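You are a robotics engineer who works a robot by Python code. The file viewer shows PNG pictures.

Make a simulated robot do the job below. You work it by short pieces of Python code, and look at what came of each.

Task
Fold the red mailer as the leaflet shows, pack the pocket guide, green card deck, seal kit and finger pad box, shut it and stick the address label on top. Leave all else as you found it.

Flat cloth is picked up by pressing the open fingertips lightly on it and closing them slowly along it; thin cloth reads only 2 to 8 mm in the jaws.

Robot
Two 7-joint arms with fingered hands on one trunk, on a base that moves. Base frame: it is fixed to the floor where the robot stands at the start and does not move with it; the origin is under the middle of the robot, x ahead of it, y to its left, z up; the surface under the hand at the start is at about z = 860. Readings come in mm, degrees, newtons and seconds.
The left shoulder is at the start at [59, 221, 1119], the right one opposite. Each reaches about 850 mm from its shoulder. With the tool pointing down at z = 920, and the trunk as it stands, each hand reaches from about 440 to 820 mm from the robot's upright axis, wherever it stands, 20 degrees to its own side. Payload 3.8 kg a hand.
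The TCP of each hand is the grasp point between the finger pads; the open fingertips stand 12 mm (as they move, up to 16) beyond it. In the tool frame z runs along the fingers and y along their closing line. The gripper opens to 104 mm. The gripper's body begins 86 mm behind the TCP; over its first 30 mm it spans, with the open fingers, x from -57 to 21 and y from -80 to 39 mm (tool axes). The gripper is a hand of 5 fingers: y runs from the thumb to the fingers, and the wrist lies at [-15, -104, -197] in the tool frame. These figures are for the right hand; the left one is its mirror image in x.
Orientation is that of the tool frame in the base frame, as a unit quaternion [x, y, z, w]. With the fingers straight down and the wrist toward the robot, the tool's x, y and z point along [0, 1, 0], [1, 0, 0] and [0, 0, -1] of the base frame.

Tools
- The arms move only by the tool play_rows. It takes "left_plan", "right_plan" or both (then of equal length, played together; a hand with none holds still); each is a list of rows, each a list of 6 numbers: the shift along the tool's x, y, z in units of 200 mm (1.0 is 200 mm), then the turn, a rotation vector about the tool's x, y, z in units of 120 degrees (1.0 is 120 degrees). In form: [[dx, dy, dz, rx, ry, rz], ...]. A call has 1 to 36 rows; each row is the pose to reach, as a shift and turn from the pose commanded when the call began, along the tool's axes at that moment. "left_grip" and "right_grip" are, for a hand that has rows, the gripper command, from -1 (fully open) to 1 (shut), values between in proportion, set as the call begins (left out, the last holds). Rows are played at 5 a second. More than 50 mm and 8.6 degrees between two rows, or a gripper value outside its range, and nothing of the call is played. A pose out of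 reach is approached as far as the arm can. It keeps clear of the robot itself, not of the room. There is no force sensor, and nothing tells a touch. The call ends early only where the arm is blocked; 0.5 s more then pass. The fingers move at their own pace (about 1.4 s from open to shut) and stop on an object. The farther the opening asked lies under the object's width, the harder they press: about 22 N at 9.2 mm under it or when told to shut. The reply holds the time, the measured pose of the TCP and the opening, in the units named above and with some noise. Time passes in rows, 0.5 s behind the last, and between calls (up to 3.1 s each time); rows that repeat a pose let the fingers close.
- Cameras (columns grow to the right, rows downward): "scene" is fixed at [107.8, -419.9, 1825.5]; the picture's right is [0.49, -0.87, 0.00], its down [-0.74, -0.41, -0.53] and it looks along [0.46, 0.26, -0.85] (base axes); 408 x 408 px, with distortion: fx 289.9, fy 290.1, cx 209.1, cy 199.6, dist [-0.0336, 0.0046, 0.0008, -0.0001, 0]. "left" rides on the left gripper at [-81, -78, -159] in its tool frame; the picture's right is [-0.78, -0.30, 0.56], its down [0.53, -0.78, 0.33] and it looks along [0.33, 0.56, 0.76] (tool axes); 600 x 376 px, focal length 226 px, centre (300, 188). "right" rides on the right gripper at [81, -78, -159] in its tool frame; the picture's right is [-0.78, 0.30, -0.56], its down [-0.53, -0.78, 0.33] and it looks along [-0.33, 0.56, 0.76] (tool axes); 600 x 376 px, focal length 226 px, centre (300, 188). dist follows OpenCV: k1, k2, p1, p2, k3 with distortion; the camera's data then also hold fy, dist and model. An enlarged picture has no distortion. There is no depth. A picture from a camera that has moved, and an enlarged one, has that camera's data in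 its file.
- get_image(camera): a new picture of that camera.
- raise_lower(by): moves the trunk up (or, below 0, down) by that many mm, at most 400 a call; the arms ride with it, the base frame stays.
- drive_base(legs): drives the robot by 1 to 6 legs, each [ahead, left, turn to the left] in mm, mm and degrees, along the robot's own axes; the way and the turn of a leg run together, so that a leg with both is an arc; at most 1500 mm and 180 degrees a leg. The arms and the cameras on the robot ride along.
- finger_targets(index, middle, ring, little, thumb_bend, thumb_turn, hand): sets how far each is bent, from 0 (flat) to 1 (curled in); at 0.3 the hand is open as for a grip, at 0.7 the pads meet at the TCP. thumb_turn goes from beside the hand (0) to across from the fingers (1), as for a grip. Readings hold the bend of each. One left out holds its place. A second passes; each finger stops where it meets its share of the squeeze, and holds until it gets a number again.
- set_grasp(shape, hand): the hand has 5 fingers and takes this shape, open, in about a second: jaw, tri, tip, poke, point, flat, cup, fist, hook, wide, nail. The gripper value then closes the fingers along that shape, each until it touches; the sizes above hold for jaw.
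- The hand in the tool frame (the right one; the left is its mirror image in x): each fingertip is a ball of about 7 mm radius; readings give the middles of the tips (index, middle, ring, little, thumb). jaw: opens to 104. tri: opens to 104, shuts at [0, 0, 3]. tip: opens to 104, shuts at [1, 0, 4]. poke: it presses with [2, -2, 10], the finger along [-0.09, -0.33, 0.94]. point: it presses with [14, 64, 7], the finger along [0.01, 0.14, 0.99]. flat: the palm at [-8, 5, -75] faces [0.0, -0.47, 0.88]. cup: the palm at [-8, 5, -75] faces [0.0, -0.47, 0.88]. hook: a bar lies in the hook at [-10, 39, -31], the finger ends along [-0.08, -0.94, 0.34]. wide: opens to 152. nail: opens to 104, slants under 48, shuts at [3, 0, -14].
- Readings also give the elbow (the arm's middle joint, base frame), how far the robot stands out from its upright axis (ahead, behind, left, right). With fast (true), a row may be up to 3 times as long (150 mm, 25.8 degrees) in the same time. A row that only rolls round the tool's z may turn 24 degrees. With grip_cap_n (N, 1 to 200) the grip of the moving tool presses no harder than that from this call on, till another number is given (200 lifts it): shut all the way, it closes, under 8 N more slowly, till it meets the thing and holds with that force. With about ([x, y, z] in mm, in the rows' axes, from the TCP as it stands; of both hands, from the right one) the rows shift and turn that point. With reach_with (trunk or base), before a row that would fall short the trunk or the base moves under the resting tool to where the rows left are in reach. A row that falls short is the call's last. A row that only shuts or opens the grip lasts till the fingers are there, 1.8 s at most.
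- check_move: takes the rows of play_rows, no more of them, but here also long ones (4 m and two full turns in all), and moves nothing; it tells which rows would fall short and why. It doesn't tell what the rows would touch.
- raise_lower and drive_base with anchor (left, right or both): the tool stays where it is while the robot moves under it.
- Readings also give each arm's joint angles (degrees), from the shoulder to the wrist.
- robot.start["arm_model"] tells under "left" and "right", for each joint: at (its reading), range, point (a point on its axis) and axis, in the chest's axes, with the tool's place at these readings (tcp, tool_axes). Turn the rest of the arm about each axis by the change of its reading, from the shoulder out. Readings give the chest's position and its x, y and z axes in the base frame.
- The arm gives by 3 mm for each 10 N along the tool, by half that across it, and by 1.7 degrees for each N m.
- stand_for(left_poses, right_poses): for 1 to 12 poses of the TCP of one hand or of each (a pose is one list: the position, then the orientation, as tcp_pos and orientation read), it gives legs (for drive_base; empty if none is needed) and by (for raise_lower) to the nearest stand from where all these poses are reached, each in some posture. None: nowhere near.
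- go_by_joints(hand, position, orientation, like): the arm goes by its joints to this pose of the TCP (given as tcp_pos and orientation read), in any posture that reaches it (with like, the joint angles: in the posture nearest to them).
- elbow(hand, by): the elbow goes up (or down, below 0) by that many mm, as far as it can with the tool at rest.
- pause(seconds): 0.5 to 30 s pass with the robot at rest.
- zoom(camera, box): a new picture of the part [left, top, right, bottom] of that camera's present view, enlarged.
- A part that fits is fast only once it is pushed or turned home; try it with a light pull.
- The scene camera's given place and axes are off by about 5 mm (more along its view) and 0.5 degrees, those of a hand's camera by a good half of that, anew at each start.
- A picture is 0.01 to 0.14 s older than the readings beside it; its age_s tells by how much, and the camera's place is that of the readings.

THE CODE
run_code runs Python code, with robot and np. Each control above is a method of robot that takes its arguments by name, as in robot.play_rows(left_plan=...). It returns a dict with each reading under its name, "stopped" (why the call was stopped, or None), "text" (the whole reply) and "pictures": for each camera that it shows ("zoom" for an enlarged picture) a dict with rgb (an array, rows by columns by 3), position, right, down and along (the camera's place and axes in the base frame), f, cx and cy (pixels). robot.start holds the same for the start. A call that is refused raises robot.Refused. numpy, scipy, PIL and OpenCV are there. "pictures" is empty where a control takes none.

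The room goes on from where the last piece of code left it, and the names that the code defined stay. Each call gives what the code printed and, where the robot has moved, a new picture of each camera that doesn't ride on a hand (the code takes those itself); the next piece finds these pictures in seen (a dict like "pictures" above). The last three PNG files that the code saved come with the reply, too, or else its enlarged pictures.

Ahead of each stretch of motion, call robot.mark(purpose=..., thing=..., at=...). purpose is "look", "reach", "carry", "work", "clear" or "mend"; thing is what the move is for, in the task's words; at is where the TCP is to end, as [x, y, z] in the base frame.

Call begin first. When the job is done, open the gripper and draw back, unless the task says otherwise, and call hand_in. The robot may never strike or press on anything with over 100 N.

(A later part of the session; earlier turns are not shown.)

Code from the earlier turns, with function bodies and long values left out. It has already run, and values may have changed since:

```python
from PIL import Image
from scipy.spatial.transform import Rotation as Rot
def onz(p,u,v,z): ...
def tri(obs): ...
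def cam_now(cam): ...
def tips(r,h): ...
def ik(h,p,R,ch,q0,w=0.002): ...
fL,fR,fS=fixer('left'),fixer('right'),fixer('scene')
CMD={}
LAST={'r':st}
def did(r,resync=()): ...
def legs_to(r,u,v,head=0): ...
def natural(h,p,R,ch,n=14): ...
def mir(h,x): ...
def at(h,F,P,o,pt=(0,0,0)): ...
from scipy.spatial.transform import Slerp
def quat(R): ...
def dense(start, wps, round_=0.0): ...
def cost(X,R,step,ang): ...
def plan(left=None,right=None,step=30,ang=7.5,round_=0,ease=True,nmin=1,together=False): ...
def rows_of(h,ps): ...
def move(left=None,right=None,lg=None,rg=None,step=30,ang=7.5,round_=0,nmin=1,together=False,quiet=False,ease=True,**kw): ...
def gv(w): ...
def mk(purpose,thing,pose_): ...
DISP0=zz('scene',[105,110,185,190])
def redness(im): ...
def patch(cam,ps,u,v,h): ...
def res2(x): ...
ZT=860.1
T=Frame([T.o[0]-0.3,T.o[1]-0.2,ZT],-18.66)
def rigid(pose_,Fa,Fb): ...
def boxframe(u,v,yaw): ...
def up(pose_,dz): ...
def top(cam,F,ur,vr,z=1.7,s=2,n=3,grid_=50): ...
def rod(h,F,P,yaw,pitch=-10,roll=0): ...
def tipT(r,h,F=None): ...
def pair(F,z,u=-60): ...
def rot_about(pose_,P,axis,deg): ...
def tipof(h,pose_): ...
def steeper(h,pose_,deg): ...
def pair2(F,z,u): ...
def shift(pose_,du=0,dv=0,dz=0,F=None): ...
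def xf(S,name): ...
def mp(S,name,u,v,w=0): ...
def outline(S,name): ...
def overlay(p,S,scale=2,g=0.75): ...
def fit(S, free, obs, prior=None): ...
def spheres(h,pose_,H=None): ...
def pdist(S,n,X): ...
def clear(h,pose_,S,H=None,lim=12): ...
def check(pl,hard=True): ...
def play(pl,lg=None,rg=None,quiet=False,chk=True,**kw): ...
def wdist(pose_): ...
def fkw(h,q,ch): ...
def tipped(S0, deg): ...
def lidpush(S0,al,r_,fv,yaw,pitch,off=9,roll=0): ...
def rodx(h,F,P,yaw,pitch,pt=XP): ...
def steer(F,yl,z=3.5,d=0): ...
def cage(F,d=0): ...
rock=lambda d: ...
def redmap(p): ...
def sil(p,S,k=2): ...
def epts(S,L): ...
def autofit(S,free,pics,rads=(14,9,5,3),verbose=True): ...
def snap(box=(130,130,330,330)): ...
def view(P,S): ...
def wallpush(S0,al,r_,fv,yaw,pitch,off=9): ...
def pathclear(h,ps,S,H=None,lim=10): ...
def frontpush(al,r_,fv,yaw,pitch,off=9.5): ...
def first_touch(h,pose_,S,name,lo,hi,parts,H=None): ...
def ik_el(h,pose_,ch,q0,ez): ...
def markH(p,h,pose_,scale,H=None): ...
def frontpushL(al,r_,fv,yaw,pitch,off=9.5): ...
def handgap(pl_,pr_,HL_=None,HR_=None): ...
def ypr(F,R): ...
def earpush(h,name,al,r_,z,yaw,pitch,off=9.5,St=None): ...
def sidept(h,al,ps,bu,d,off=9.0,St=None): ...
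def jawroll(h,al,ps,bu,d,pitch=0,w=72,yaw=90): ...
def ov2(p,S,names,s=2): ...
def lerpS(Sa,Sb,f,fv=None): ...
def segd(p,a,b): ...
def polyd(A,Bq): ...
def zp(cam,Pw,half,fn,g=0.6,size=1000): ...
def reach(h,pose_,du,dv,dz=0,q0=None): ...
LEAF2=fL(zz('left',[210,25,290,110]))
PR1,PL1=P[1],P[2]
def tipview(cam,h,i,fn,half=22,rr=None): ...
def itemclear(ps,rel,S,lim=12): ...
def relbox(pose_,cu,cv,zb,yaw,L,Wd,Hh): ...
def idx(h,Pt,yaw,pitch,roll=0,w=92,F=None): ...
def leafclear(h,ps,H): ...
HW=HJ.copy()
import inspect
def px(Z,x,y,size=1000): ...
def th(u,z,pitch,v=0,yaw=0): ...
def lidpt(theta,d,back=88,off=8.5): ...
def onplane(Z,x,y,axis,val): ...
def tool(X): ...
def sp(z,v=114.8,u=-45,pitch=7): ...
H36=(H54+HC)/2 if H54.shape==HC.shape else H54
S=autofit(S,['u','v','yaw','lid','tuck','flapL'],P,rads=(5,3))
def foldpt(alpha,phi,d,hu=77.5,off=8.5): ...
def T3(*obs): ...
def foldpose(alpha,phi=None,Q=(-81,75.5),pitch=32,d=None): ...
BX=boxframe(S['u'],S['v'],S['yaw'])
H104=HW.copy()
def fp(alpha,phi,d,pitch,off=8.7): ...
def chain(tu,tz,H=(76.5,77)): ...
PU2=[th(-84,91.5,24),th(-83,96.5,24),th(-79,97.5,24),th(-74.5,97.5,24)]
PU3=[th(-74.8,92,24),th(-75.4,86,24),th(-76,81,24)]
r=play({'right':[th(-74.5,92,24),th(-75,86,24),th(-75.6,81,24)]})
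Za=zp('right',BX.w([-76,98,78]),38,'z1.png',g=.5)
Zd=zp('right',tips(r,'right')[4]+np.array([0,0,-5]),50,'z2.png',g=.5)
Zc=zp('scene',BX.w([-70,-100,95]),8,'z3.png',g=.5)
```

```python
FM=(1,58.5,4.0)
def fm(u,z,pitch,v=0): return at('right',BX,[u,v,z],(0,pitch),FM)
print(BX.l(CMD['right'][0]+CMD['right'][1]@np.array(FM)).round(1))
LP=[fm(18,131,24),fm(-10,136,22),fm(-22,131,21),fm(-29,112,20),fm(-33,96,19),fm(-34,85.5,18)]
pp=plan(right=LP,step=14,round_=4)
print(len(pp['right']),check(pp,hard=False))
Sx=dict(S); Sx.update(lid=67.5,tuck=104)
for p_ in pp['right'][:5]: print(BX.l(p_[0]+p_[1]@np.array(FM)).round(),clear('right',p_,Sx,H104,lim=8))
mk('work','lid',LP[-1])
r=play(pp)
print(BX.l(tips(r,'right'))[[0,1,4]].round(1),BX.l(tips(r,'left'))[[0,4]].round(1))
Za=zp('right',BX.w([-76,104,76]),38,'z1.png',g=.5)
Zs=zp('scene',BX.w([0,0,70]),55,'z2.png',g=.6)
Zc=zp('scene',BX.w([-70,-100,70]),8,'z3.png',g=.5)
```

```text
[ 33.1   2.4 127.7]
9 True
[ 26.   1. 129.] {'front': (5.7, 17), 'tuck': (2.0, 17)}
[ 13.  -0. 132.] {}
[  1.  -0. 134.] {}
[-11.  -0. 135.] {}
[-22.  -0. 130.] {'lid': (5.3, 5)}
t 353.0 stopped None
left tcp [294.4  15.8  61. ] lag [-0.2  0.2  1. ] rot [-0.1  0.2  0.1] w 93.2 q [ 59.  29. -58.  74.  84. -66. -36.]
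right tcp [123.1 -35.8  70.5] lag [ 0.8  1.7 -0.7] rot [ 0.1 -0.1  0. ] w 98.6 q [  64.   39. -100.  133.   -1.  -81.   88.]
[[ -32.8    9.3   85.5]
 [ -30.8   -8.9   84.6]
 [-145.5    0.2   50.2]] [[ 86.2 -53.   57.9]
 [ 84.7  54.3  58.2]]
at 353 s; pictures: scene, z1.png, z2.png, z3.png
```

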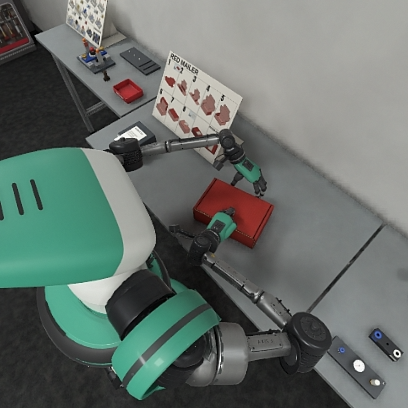

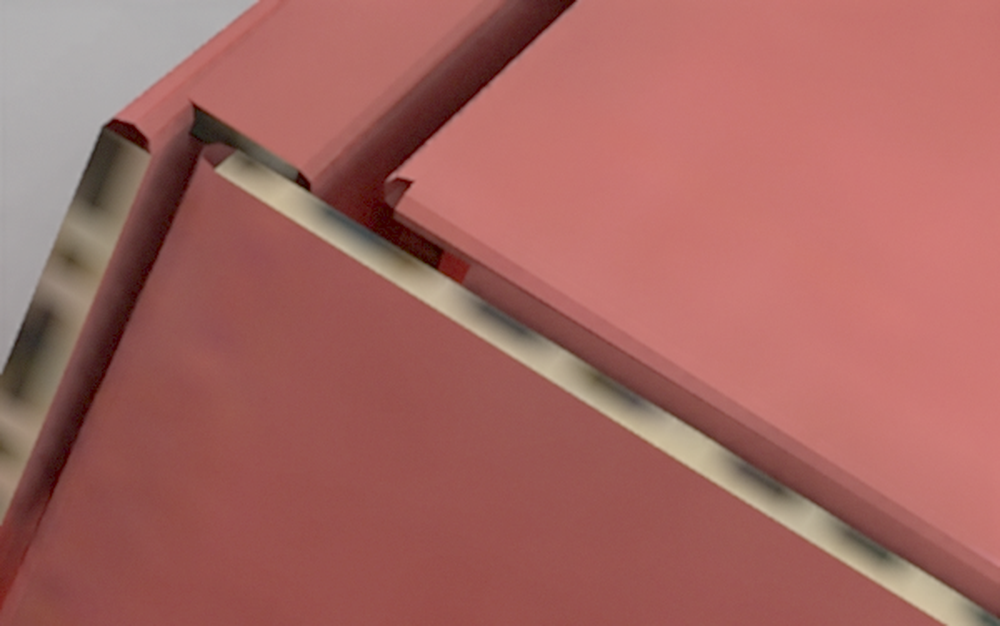

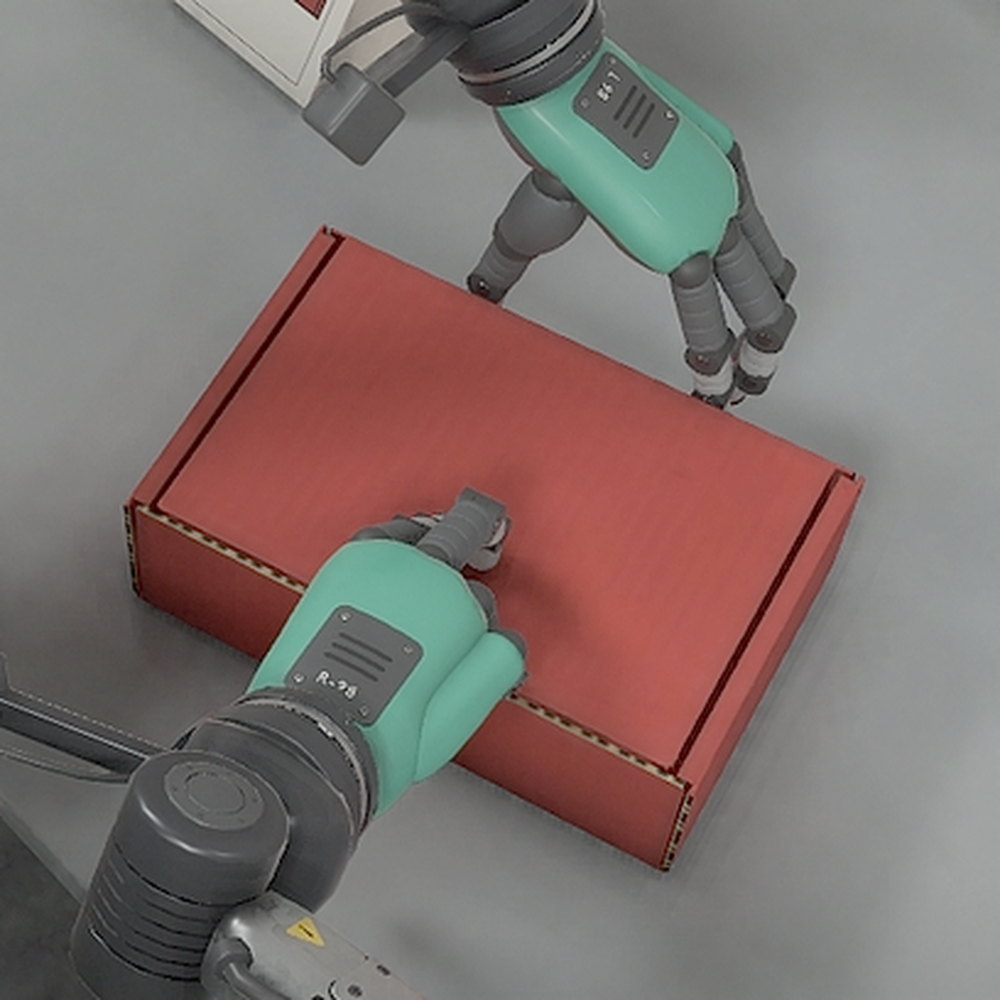

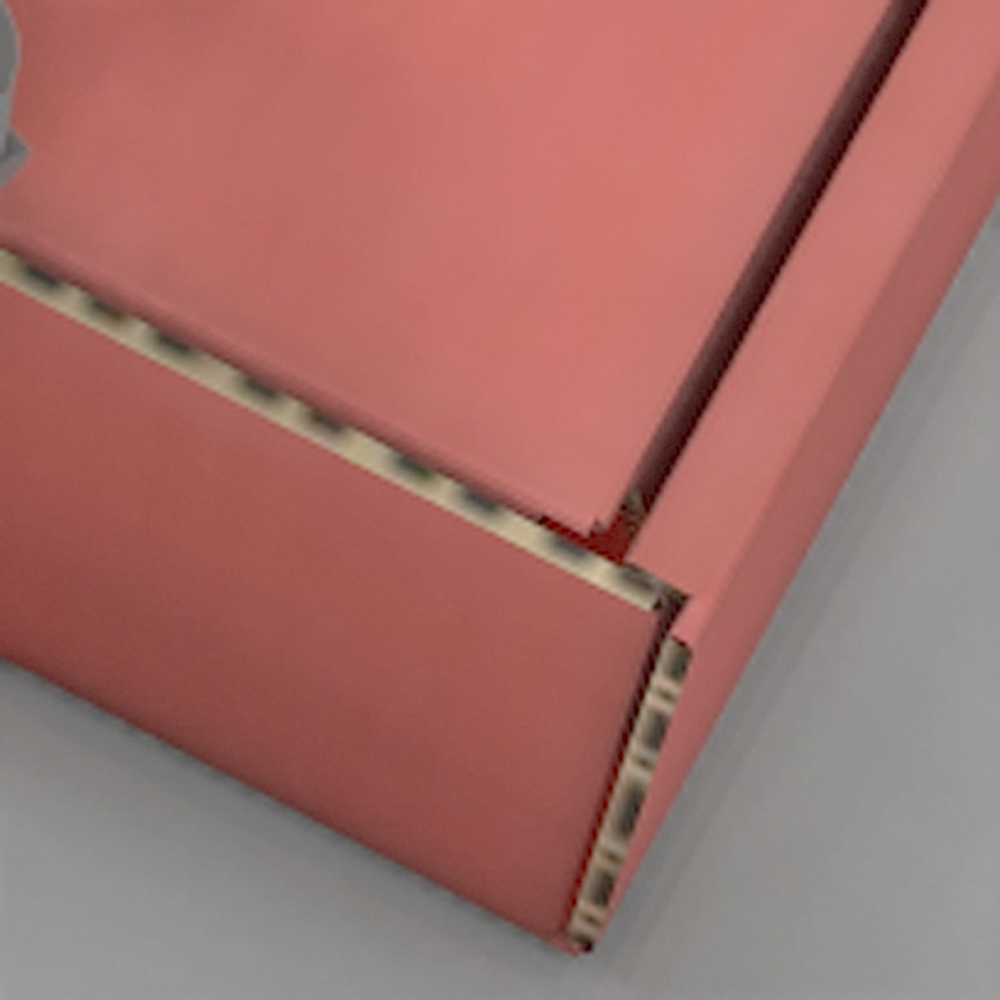

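```python
def sv(Z,fn,g=0.7,size=1000):
    h_,w_=Z['rgb'].shape[:2]
    Image.fromarray((255*(Z['rgb']/255.)**g).astype(np.uint8)).resize((size,int(size*h_/w_)),Image.LANCZOS).save(fn)
pr_=fR(cam_now('right')); 
print(type(DISP0),type(PL1))
sv(DISP0,'z1.png'); sv(PL1,'z2.png')
ZD=zp('scene',T.w([140,530,70]),30,'z3.png',g=.7)
```

```text
<class 'dict'> <class 'dict'>
at 353 s; pictures: z1.png, z2.png, z3.png
```

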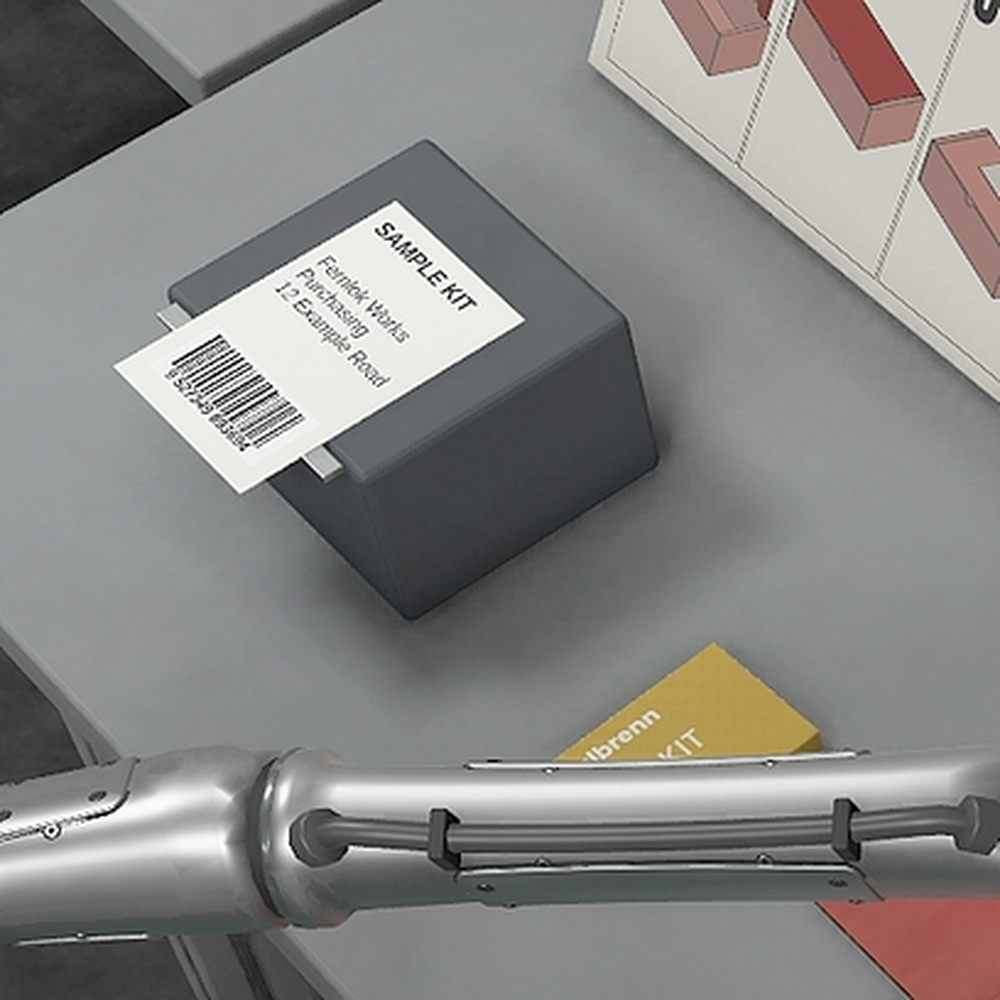

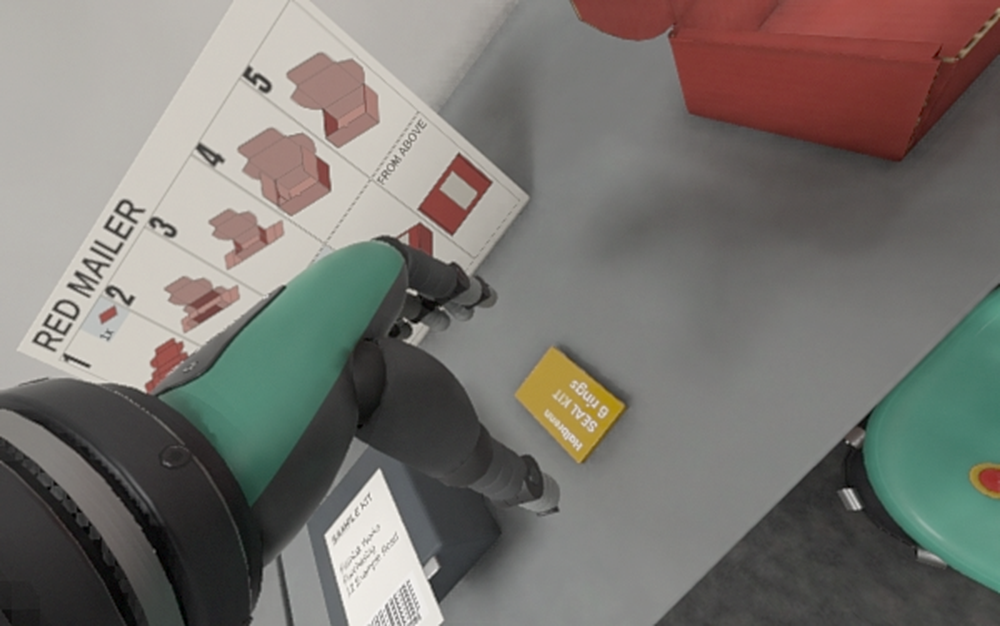

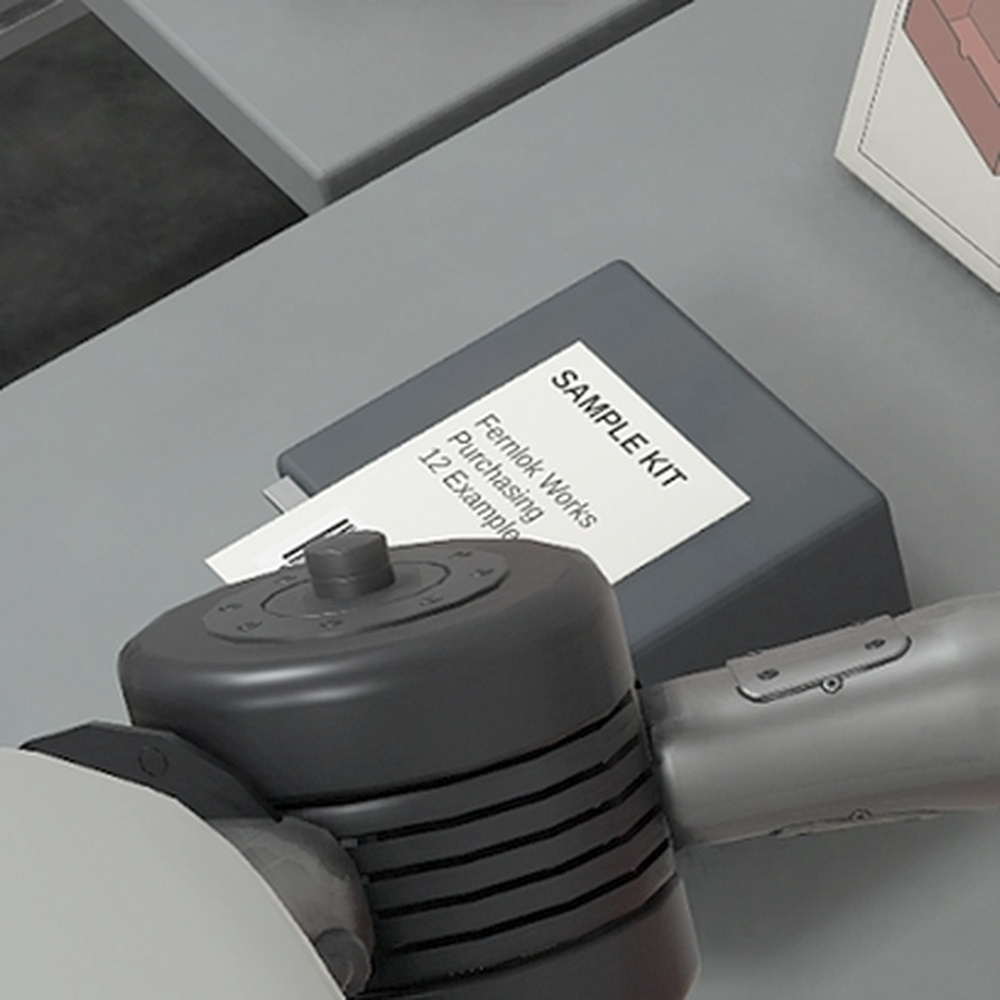

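```python
D0=DISP0 if 'fixed' in DISP0 else DISP0
print([k for k in DISP0],[k for k in PL1])
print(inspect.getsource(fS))
print('cams',T.l(DISP0['position']).round(),T.l(ZD['position']).round(),T.l(PL1['position']).round())
def TT(*obs):
    X,e=tri([(Z,*px(Z,x,y)) for Z,x,y in obs]); return T.l(X).round(1),np.round(e,1)
for nm,Dz in (('raw',DISP0),('fS',fS(DISP0))):
    print(nm,'label far right',TT((Dz,524,319),(PL1,381,469)),TT((ZD,751,499),(PL1,381,469)))
    print(nm,'label far left',TT((Dz,396,201),(PL1,324,536)),TT((ZD,581,341),(PL1,324,536)))
    print(nm,'bottom near right',T.l(onz(Dz,*px(Dz,410,620),ZT)).round(1),T.l(onz(PL1,*px(PL1,501,535),ZT)).round(1),'far right',T.l(onz(Dz,*px(Dz,658,465),ZT)).round(1))
ZLF=zp('right',T.w([335,290,45]),45,'z1.png',g=.8)
ZLS=zp('scene',T.w([335,340,55]),25,'z2.png',g=.8)
sv(LEAF2,'z3.png')
```

```text
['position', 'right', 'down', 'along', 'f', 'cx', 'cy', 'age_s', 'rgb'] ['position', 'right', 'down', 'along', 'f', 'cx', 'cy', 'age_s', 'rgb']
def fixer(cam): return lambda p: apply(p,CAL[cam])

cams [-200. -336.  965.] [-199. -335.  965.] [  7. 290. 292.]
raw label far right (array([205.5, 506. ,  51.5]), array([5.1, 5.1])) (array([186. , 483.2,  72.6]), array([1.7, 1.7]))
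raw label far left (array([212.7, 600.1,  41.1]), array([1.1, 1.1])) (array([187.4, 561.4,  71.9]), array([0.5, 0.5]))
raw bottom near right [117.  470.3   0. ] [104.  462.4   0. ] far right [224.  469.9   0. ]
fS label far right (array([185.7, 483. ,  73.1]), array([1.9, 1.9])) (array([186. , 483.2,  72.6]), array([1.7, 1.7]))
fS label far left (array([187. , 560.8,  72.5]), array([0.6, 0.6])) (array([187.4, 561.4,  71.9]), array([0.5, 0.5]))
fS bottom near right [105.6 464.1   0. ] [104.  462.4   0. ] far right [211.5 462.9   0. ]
at 353 s; pictures: z1.png, z2.png, z3.png
```

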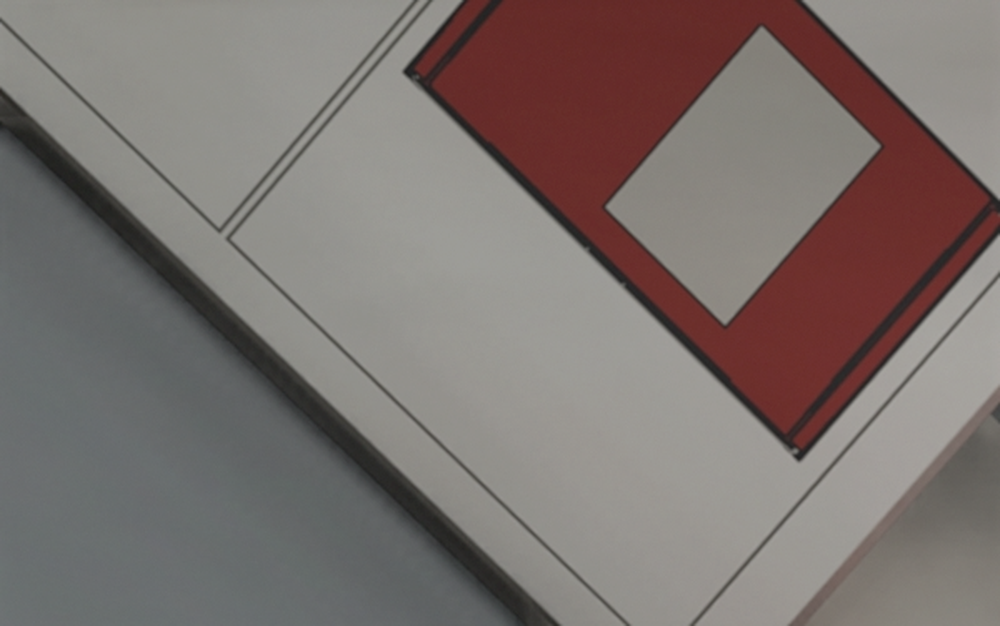

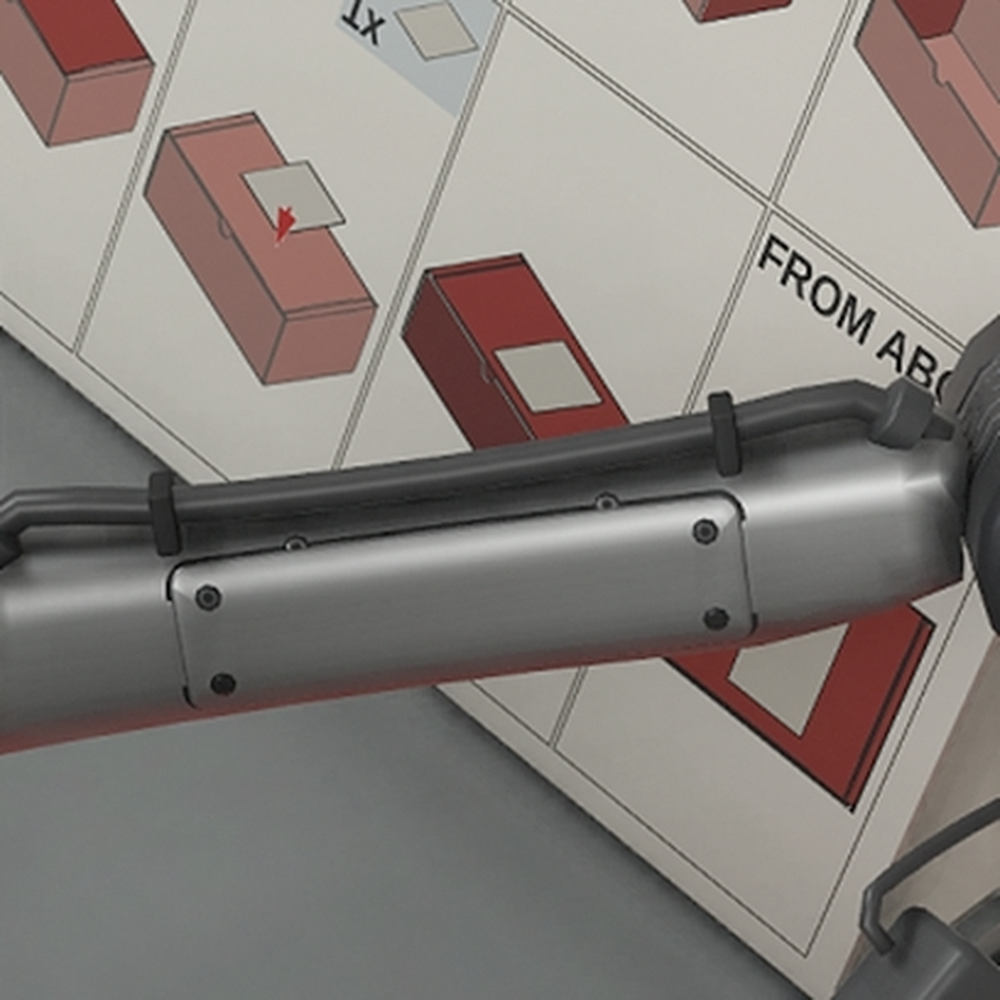

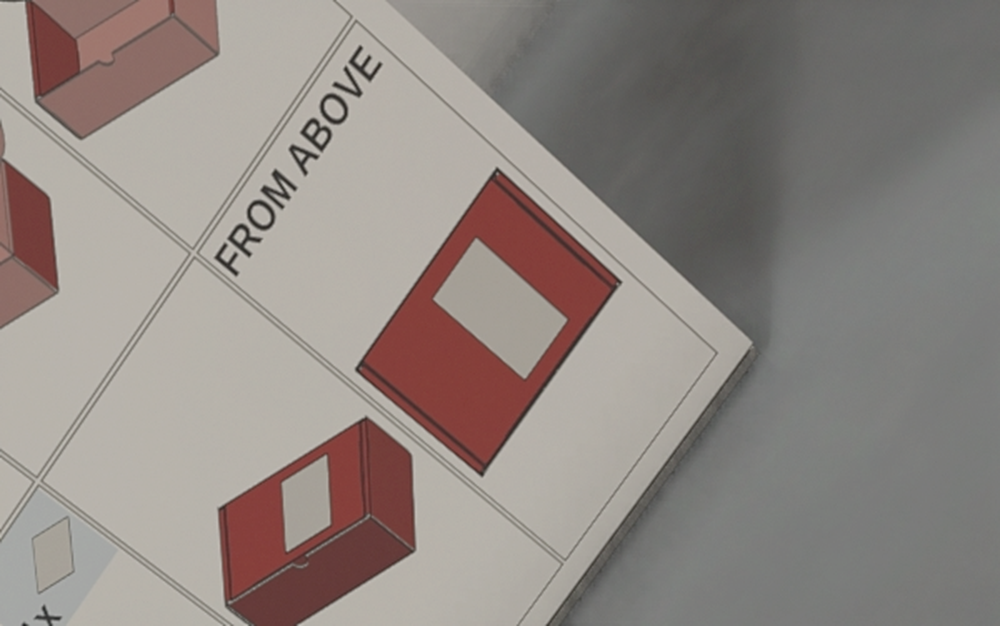

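```python
import cv2
ZLF=zp('right',T.w([341,282,68]),50,'z1.png',g=.8)
src=np.float32([[357,369],[497,169],[620,283],[482,475]]) # back-left, back-right, front-right, front-left
dst=np.float32([[78.5,121.7],[78.5,-121.7],[-78.5,-121.7],[-78.5,121.7]])
Hm=cv2.getPerspectiveTransform(src,dst)
lab=cv2.perspectiveTransform(np.float32([[[432,300],[477,238],[568,320],[525,380]]]),Hm)[0]; print(lab.round(1),lab.mean(0).round(1))
Dz=fS(DISP0)
for nm,(x,y) in (('far left',(396,201)),('far right',(524,319)),('near right',(240,494)),('near left',(113,364)),('box far left',(427,140)),('box far right',(628,317)),('box near right',(358,478)),('box near left',(168,297)),('bar right near',(327,478)),('bar left near',(157,316))):
    print(nm,[T.l(onz(Dz,*px(Dz,x,y),ZT+z)).round(1) for z in (70,72.5)])
```

```text
[[ 58.2  18.9]
 [ 57.1 -57.7]
 [-58.4 -58. ]
 [-58.4  17.5]] [ -0.4 -19.8]
far left [array([187.9, 564.1,  70. ]), array([186.8, 561.6,  72.5])]
far right [array([187.8, 488.4,  70. ]), array([186.7, 486.1,  72.5])]
near right [array([ 73. , 487.9,  70. ]), array([ 72.3, 485.6,  72.5])]
near left [array([ 73.7, 565.5,  70. ]), array([ 72.9, 563. ,  72.5])]
box far left [array([213.2, 581.5,  70. ]), array([212.1, 578.9,  72.5])]
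box far right [array([214.4, 465.2,  70. ]), array([213.2, 463. ,  72.5])]
box near right [array([105.5, 467.4,  70. ]), array([104.7, 465.2,  72.5])]
box near left [array([104.3, 579.2,  70. ]), array([103.5, 576.6,  72.5])]
bar right near [array([ 98. , 474.3,  70. ]), array([ 97.2, 472.1,  72.5])]
bar left near [array([ 96.7, 574.2,  70. ]), array([ 95.9, 571.6,  72.5])]
at 353 s; pictures: z1.png
```

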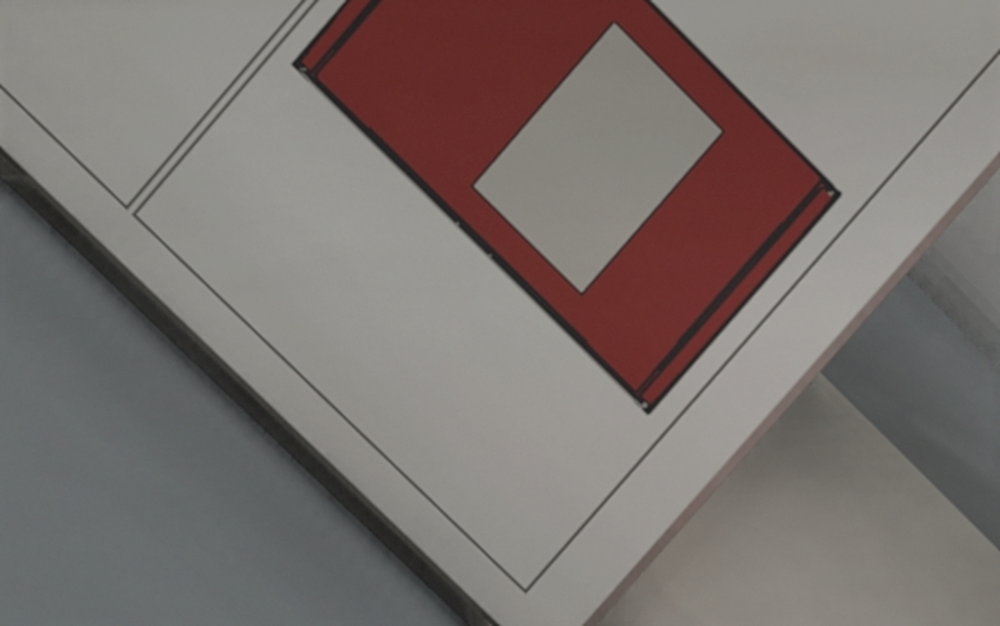

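```python
rr=LAST['r']; ch=(np.array(rr['chest position'],float),np.array(rr['chest axes'],float).T)
print(rr['trunk travel left (down, up)'])
def labgrip(F,u,v,z,incl,rel):
    # label frame inclined (far end down), tool: y along label normal, z along heading rel
    Rl=F.R@Rot.from_euler('y',incl,degrees=True).as_matrix()
    Rt=F.R.T@at('left',F,[0,0,0],(rel,90))[1]
    return F.w([u,v,z]),Rl@Rt
seeds=([45,35,-48,90,80,-75,-30],[20,40,-20,70,60,-20,0],[10,30,0,80,0,0,0],[20,30,-40,80,-60,40,60],[30,20,-60,90,0,-40,0])
def best(h,p_,du=0,dv=0,dz=0):
    o=[reach(h,p_,du,dv,dz,q) for q in seeds]; o.sort(key=lambda x:x[1]); return o[0]
for rel in (0,-20,-35):
    G=at('left',T,[82,524,72.5],(rel,80)); PLc=labgrip(BX,-45,-20,118,22,rel)
    print(rel,'G',best('left',G),T.l(G[0]+G[1]@np.array([15,-104,-197.])).round())
    print('   P',best('left',PLc),T.l(PLc[0]+PLc[1]@np.array([15,-104,-197.])).round(),ypr(T,PLc[1]))
    for p_ in (G,PLc):
        q=np.r_[p_[0],Rot.from_matrix(p_[1]).as_quat()].tolist()
        s_=robot.stand_for(left_poses=[q]); print('   stand',s_['text'][:200])
```

```text
[-320.0, 137.0]
0 G ([-2, 7, 69, 73, 128, -78, -110], np.float64(0.0)) [-130.  539.    4.]
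   P ([-27, -21, -33, 102, 32, 45, -68], np.float64(0.0)) [-45. -92.  95.] (np.float64(16.7), np.float64(68.0), np.float64(0.0))
   stand legs: []
by: -100.0
   stand legs: []
by: 0.0
-20 G ([0, 25, 61, 50, 132, -96, -107], np.float64(0.0)) [-112.  611.    4.]
   P ([-20, 2, -37, 111, 53, 38, -63], np.float64(0.0)) [-49. -24.  89.] (np.float64(-1.9), np.float64(69.2), np.float64(-7.4))
   stand legs: []
by: -200.0
   stand legs: []
by: 0.0
-35 G ([11, 48, 15, 15, 162, -113, -117], np.float64(4.3)) [-83. 658.   4.]
   P ([-15, 15, -38, 114, 56, 33, -47], np.float64(0.0)) [-37.  26.  79.] (np.float64(-16.3), np.float64(71.7), np.float64(-12.4))
   stand legs: []
by: -300.0
   stand legs: []
by: 0.0
at 353 s; pictures: scene
```

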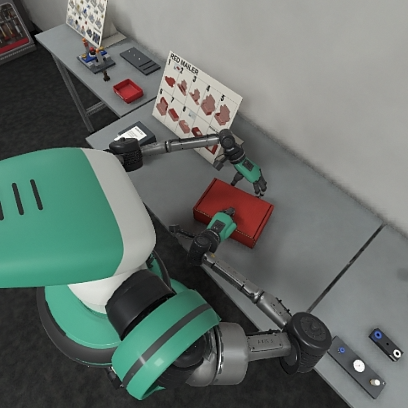

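```python
def upgrip(F,u,v,z,incl=0,rel=0,dip=0,bank=0):
    # label frame: inclined by incl (far end down); hand: thumb on top, pointing along heading rel, dipped by dip against the label
    Rl=F.R@Rot.from_euler('yx',[incl,bank],degrees=True).as_matrix()
    R0=np.array([[0,-1,0],[0,0,-1],[1,0,0]],float).T
    Rt=Rot.from_euler('ZY',[rel,dip],degrees=True).as_matrix()@R0
    return F.w([u,v,z]),Rl@Rt
seeds=([45,35,-48,90,80,-75,-30],[20,40,-20,70,60,-20,0],[10,30,0,80,0,0,0],[20,30,-40,80,-60,40,60],[30,20,-60,90,0,-40,0],[10,40,0,100,-90,0,0],[10,40,0,100,90,0,0],[10,40,0,100,0,-30,120],[10,40,0,100,0,-30,-120])
def allik(h,p_,du=0,dv=0,dz=0):
    o=[reach(h,p_,du,dv,dz,q) for q in seeds]; return [x[0] for x in o if x[1]<1]
for rel in (0,-15):
    G=upgrip(T,82,524,72.5,0,rel); PLc=upgrip(BX,-45,-20,120,22,rel)
    print(rel,'G',allik('left',G)[:5],T.l(G[0]+G[1]@np.array([15,-104,-197.])).round())
    print('   P',allik('left',PLc)[:5],T.l(PLc[0]+PLc[1]@np.array([15,-104,-197.])).round())
    for p_ in (G,PLc):
        q=np.r_[p_[0],Rot.from_matrix(p_[1]).as_quat()].tolist()
        s_=robot.stand_for(left_poses=[q]); print('   stand',s_['text'][:200].replace('\n',' '))
print(rr['left_joint angles'])
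```

```text
0 G [[-9, 117, -65, 110, -85, -41, 8], [-23, 12, 57, 110, 68, -67, 130], [-64, 42, 48, 110, -81, 25, -44], [-46, 29, 49, 110, -96, 43, -43], [4, 115, -73, 110, -89, -36, 7]] [-115.  509.  176.]
   P [[77, 16, -93, 113, 44, -102, -68], [3, -21, -41, 113, 138, 103, 38], [58, 14, -79, 113, 28, -111, -82], [65, 15, -84, 113, -146, 108, 104], [67, 16, -86, 113, 36, -107, -75]] [ 38. -98. 290.]
   stand legs: [] by: 0.0
   stand legs: [] by: 0.0
-15 G [[47, 112, -101, 99, 34, 31, -137], [-32, 27, 54, 99, 89, -66, 116], [-57, 44, 49, 99, -64, 43, -70], [-38, 31, 52, 99, -85, 60, -64], [-13, 115, -63, 99, -110, -47, 22]] [-112.  560.  176.]
   P [[73, 26, -91, 123, 37, -91, -80], [50, 23, -72, 123, 23, -101, -96], [56, 24, -77, 123, -153, 99, 88], [68, 26, -87, 123, 34, -94, -83], [44, 21, -68, 123, -162, 103, 78]] [ 26. -48. 289.]
   stand legs: [] by: 0.0
   stand legs: [] by: 0.0
[59.1, 28.7, -58.3, 73.8, 84.5, -66.5, -36.5]
at 353 s; pictures: scene
```

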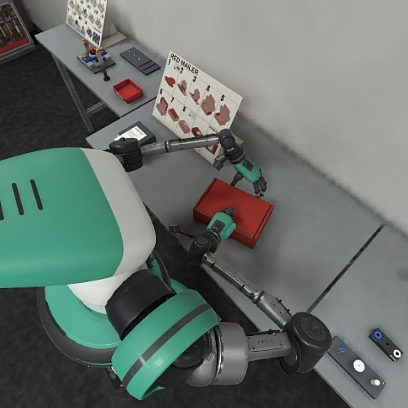

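```python
def mixR(A,B,f): return Slerp([0,1],Rot.from_matrix([A,B]))([f]).as_matrix()[0]
def leftpath(rel):
    G=upgrip(T,80,524,72.5,0,rel); PG=shift(G,du=-45,dz=2)
    R0=CMD['left'][1]
    W=[shift(CMD['left'],du=10,dz=20,F=BX),shift(CMD['left'],du=5,dv=30,dz=70,F=BX),(T.w([215,170,175]),mixR(R0,G[1],.2)),(T.w([130,340,175]),mixR(R0,G[1],.55)),(T.w([45,480,120]),mixR(R0,G[1],.92)),PG]
    PLc=upgrip(BX,-45,-20,122,22,rel)
    B=[G,shift(G,du=-25,dz=20),shift(G,du=-10,dv=-60,dz=70),(T.w([110,250,165]),mixR(G[1],PLc[1],.4)),shift(PLc,dz=35),PLc]
    return W,B
RWAIT=at('right',BX,[30,-175,135],(75,0))
RP_=[fm(-34,105,18),fm(-20,135,14,-60),RWAIT]
for rel in (0,-10,-20):
    W,B=leftpath(rel)
    pl_=plan(left=W+B,right=RP_+[RWAIT]*1,step=40,ang=8)
    # right is away early
    prr=plan(right=RP_,step=40,ang=8)['right']; n=len(pl_['left']); pl_['right']=(prr+[prr[-1]]*n)[:n]
    print(rel,n,check(pl_,hard=False))
```

```text
check: left hand would fall short: row 25, 26, 27, 28, 29, 30, 31, 32, 33, 34, 35, 36 (row 25: joint 4 at its end (1 is at the shoulder); short by 26.0 mm and 1.0 degrees; another posture of the arm reaches the last pose; with reach_with the robot looks for a place from which the rows are in reach)
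left fingertips at the last pose, as now bent (base frame): [[538.0, -255.0, 932.0], [537.0, -272.0, 932.0], [533.0, -288.0, 933.0], [516.0, -303.0, 940.0], [577.0, -262.0, 1031.0]]
right fingertips at the last pose, as now bent (base frame): [[633.0, -359.0, 991.0], [650.0, -364.0, 990.0], [646.0, -432.0, 1049.0], [657.0, -437.0, 1056.0], [607.0, -475.0, 992.0]]
0 39 False
check: left hand would fall short: row 17, 18, 19, 20, 21, 22, 23, 24, 25, 27, 28, 29, 30, 31, 32, 33, 34, 35, 36 (row 17: joint 7 at its end (1 is at the shoulder); short by 9.0 mm and 2.0 degrees; another posture of the arm reaches the last pose; with reach_with the robot looks for a place from which the rows are in reach)
left fingertips at the last pose, as now bent (base frame): [[538.0, -255.0, 932.0], [535.0, -272.0, 933.0], [528.0, -288.0, 935.0], [510.0, -299.0, 942.0], [577.0, -263.0, 1031.0]]
right fingertips at the last pose, as now bent (base frame): [[633.0, -359.0, 991.0], [650.0, -364.0, 990.0], [646.0, -432.0, 1049.0], [657.0, -437.0, 1056.0], [607.0, -475.0, 992.0]]
-10 40 False
check: left hand would fall short: row 16, 17, 18, 19, 20, 21, 22, 23, 24, 25, 26, 27, 28, 29, 30, 31, 32, 33, 34, 35, 36 (row 16: joint 7 at its end (1 is at the shoulder); short by 8.0 mm and 2.0 degrees; another posture of the arm reaches the last pose; with reach_with the robot looks for a place from which the rows are in reach)
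left fingertips at the last pose, as now bent (base frame): [[539.0, -256.0, 931.0], [533.0, -272.0, 933.0], [524.0, -286.0, 937.0], [504.0, -294.0, 945.0], [577.0, -263.0, 1031.0]]
right fingertips at the last pose, as now bent (base frame): [[633.0, -359.0, 991.0], [650.0, -364.0, 990.0], [646.0, -432.0, 1049.0], [657.0, -437.0, 1056.0], [607.0, -475.0, 992.0]]
-20 40 False
at 353 s; pictures: scene
```

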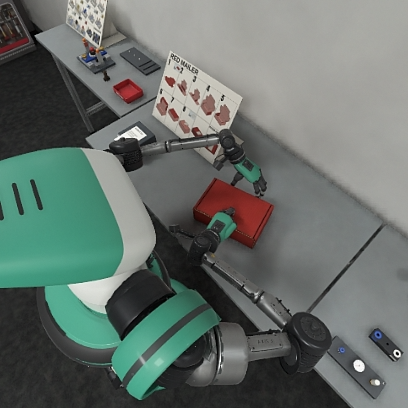

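```python
def leftpath(rel,incl=22,dzG=0):
    G=upgrip(T,80,524,72.5+dzG,0,rel); PG=shift(G,du=-45,dz=2)
    R0=CMD['left'][1]
    W=[shift(CMD['left'],du=10,dz=20,F=BX),shift(CMD['left'],du=5,dv=30,dz=70,F=BX),(T.w([225,170,165]),mixR(R0,G[1],.2)),(T.w([140,350,160]),mixR(R0,G[1],.55)),(T.w([45,490,110]),mixR(R0,G[1],.92)),PG]
    PLc=upgrip(BX,-45,-20,122,incl,rel)
    B=[G,shift(G,du=-15,dz=20),shift(G,du=10,dv=-70,dz=55),(T.w([170,330,135]),mixR(G[1],PLc[1],.2)),(T.w([205,180,140]),mixR(G[1],PLc[1],.5)),shift(PLc,dz=30),PLc]
    return W,B
for rel in (-4,0,8,15):
    W,B=leftpath(rel)
    pl_=plan(left=W+B,step=40,ang=8)
    prr=plan(right=RP_,step=40,ang=8)['right']; n=len(pl_['left']); pl_['right']=(prr+[prr[-1]]*n)[:n]
    r_=robot.check_move(**{h+'_plan':rows_of(h,[ps[int(i)] for i in np.linspace(0,n-1,36)]) for h,ps in pl_.items()})
    print(rel,n,r_['text'].split('\n')[0][:330])
W,B=leftpath(0); q=rr['left_joint angles']
for p_ in plan(left=W+B,step=40,ang=8)['left']:
    q,e=ik('left',*p_,ch,q,w=0.002); print(T.l(p_[0]).round(),np.round(q).astype(int).tolist(),round(e,1))
```

```text
-4 39 every row is in reach
0 39 every row is in reach
8 38 every row is in reach
15 38 every row is in reach
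[304.  19.  81.] [61, 28, -58, 72, 85, -68, -37] 0.0
[295.  37. 114.] [62, 32, -56, 78, 87, -72, -34] 0.0
[281.  63. 135.] [63, 37, -55, 84, 88, -74, -35] 0.0
[264.  97. 144.] [63, 43, -55, 91, 87, -77, -38] 0.0
[246. 130. 154.] [62, 49, -54, 98, 87, -79, -43] 0.0
[228. 163. 163.] [62, 56, -53, 104, 87, -81, -48] 0.0
[214. 194. 164.] [61, 62, -53, 109, 87, -80, -53] 0.0
[200. 223. 164.] [59, 69, -53, 115, 86, -79, -60] 0.0
[186. 252. 163.] [57, 76, -53, 120, 85, -76, -66] 0.0
[172. 282. 162.] [55, 84, -53, 124, 84, -71, -74] 0.0
[158. 311. 161.] [54, 93, -55, 129, 83, -65, -81] 0.0
[144. 341. 160.] [53, 102, -59, 132, 81, -57, -90] 0.0
[130. 365. 155.] [53, 110, -63, 135, 78, -49, -97] 0.0
[115. 386. 147.] [52, 116, -69, 137, 72, -39, -103] 0.0
[101. 408. 139.] [51, 122, -75, 138, 65, -30, -108] 0.0
[ 86. 430. 132.] [51, 126, -83, 137, 56, -20, -112] 0.0
[ 71. 451. 124.] [55, 128, -92, 135, 47, -12, -116] 0.0
[ 57. 473. 116.] [59, 130, -101, 131, 40, -4, -122] 0.0
[ 44. 495. 105.] [65, 130, -109, 125, 34, 4, -128] 0.0
[ 36. 519.  79.] [73, 127, -120, 115, 31, 12, -136] 0.0
[ 67. 524.  73.] [77, 122, -120, 111, 31, 10, -137] 0.0
[ 65. 524.  93.] [71, 124, -115, 114, 31, 11, -134] 0.0
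[ 77. 490. 109.] [73, 126, -113, 121, 31, 4, -134] 0.0
[ 89. 457. 126.] [75, 128, -112, 128, 31, -3, -134] 0.0
[109. 424. 129.] [82, 126, -115, 133, 28, -13, -131] 0.0
[130. 392. 131.] [88, 121, -118, 136, 25, -23, -126] 0.0
[151. 359. 133.] [93, 115, -121, 138, 21, -33, -119] 0.0
[171. 326. 135.] [96, 106, -122, 139, 19, -42, -111] 0.0
[180. 288. 136.] [97, 97, -123, 141, 19, -51, -103] 0.0
[189. 250. 138.] [97, 86, -121, 141, 21, -60, -95] 0.0
[198. 212. 139.] [97, 75, -119, 140, 25, -67, -88] 0.0
[204. 174. 140.] [96, 64, -116, 138, 30, -73, -83] 0.0
[198. 136. 142.] [95, 55, -113, 136, 35, -80, -77] 0.0
[193.  97. 144.] [94, 46, -109, 134, 40, -85, -73] 0.0
[187.  59. 147.] [93, 37, -106, 130, 45, -89, -69] 0.0
[181.  20. 149.] [92, 28, -103, 125, 50, -93, -66] 0.0
[175. -18. 151.] [91, 20, -100, 119, 54, -95, -64] 0.0
[172. -43. 138.] [89, 15, -100, 114, 54, -96, -62] 0.0
[172. -43. 122.] [88, 14, -102, 113, 53, -95, -62] 0.0
at 353 s; pictures: scene
```

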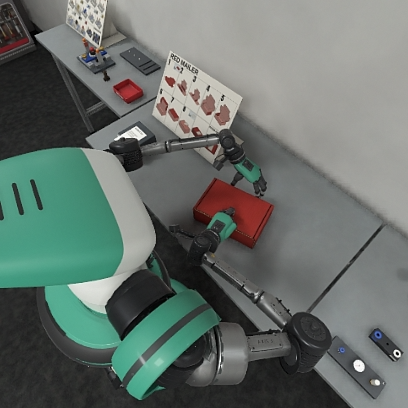

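```python
def boxclear(h,ps,H,lo,hi):
    m=1e9
    for p_ in ps:
        X,rad=spheres(h,p_,H); L=T.l(X); d=np.linalg.norm(np.maximum(0,np.maximum(np.array(lo)-L,L-np.array(hi))),axis=1)-rad; m=min(m,d.min())
    return round(m,1)
S.update(lid=90,tuck=90,back=90,front=90)
W,B=leftpath(0); G=B[0]; PG=W[-1]
pl_=plan(left=W,step=40,ang=8,round_=20)
prr=plan(right=RP_,step=32,ang=8,round_=12)['right']; n=len(pl_['left']); pl_['right']=(prr+[prr[-1]]*n)[:n]
print(n,len(prr),check(pl_,hard=False))
for H in (H36,HW):
    print('disp',boxclear('left',pl_['left'],H,[96,463,0],[213,579,73]),'label',boxclear('left',pl_['left'],H,[72,485,70],[187,563,74]),'leaf',leafclear('left',pl_['left'],H),pathclear('left',pl_['left'],S,H,lim=15))
print('R',pathclear('right',prr,S,H104,lim=15),min(handgap(a,b,HW,H104) for a,b in zip(pl_['left'],pl_['right'])))
print([BX.l(p_[0]).round().tolist() for p_ in pl_['left'][:4]])
```

```text
21 14 True
disp 32.0 label 18.0 leaf 87 {'back': (8.4, 0, 0), 'lid': (8.4, 0, 0)}
disp 30.5 label 19.0 leaf 87 {'back': (8.6, 17, 0), 'lid': (8.6, 17, 0), 'table': (5.0, 2, 20)}
R {} 97.0
[[98.0, 3.0, 82.0], [96.0, 22.0, 116.0], [91.0, 48.0, 134.0], [84.0, 84.0, 144.0]]
at 353 s; pictures: scene
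```

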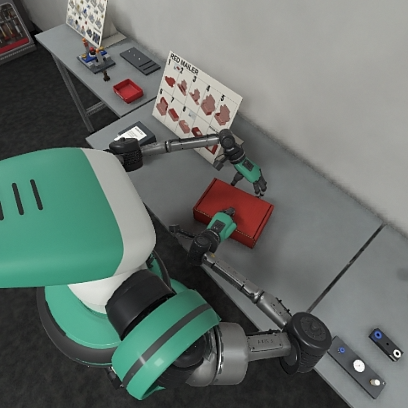

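```python
pl_['left']=[shift(CMD['left'],du=6,dz=5,F=BX)]+pl_['left']; pl_['right']=pl_['right']+[pl_['right'][-1]]
mk('reach','address label',PG)
r=play(pl_,lg=gv(32))
print(T.l(tips(r,'left')).round(1))
Zl=zp('left',T.w([115,524,72]),130,'z1.png',g=.8)
Zs=zp('scene',T.w([110,524,72]),24,'z2.png',g=.8)
Zb=zp('scene',BX.w([0,0,70]),55,'z3.png',g=.6)
```

```text
t 358.1 stopped None
left tcp [ 35.2 522.2  76.4] lag [ 0.2 -1.8  1.9] rot [-0.   0.2 -0.2] w 30.7 q [  76.  127. -121.  113.   25.   13. -133.]
right tcp [ 289.6 -169.4  132.9] lag [ 1.6  0.1 -2.1] rot [0.2 0.2 0.2] w 95.7 q [ 86.  40. -89.  74. 120. -68. -66.]
[[ 39.1 528.1  53.8]
 [ 38.8 510.5  53. ]
 [ 34.4 493.9  52.4]
 [ 22.6 480.2  50.4]
 [ 38.3 522.9 100.7]]
at 360 s; pictures: scene, z1.png, z2.png, z3.png
```

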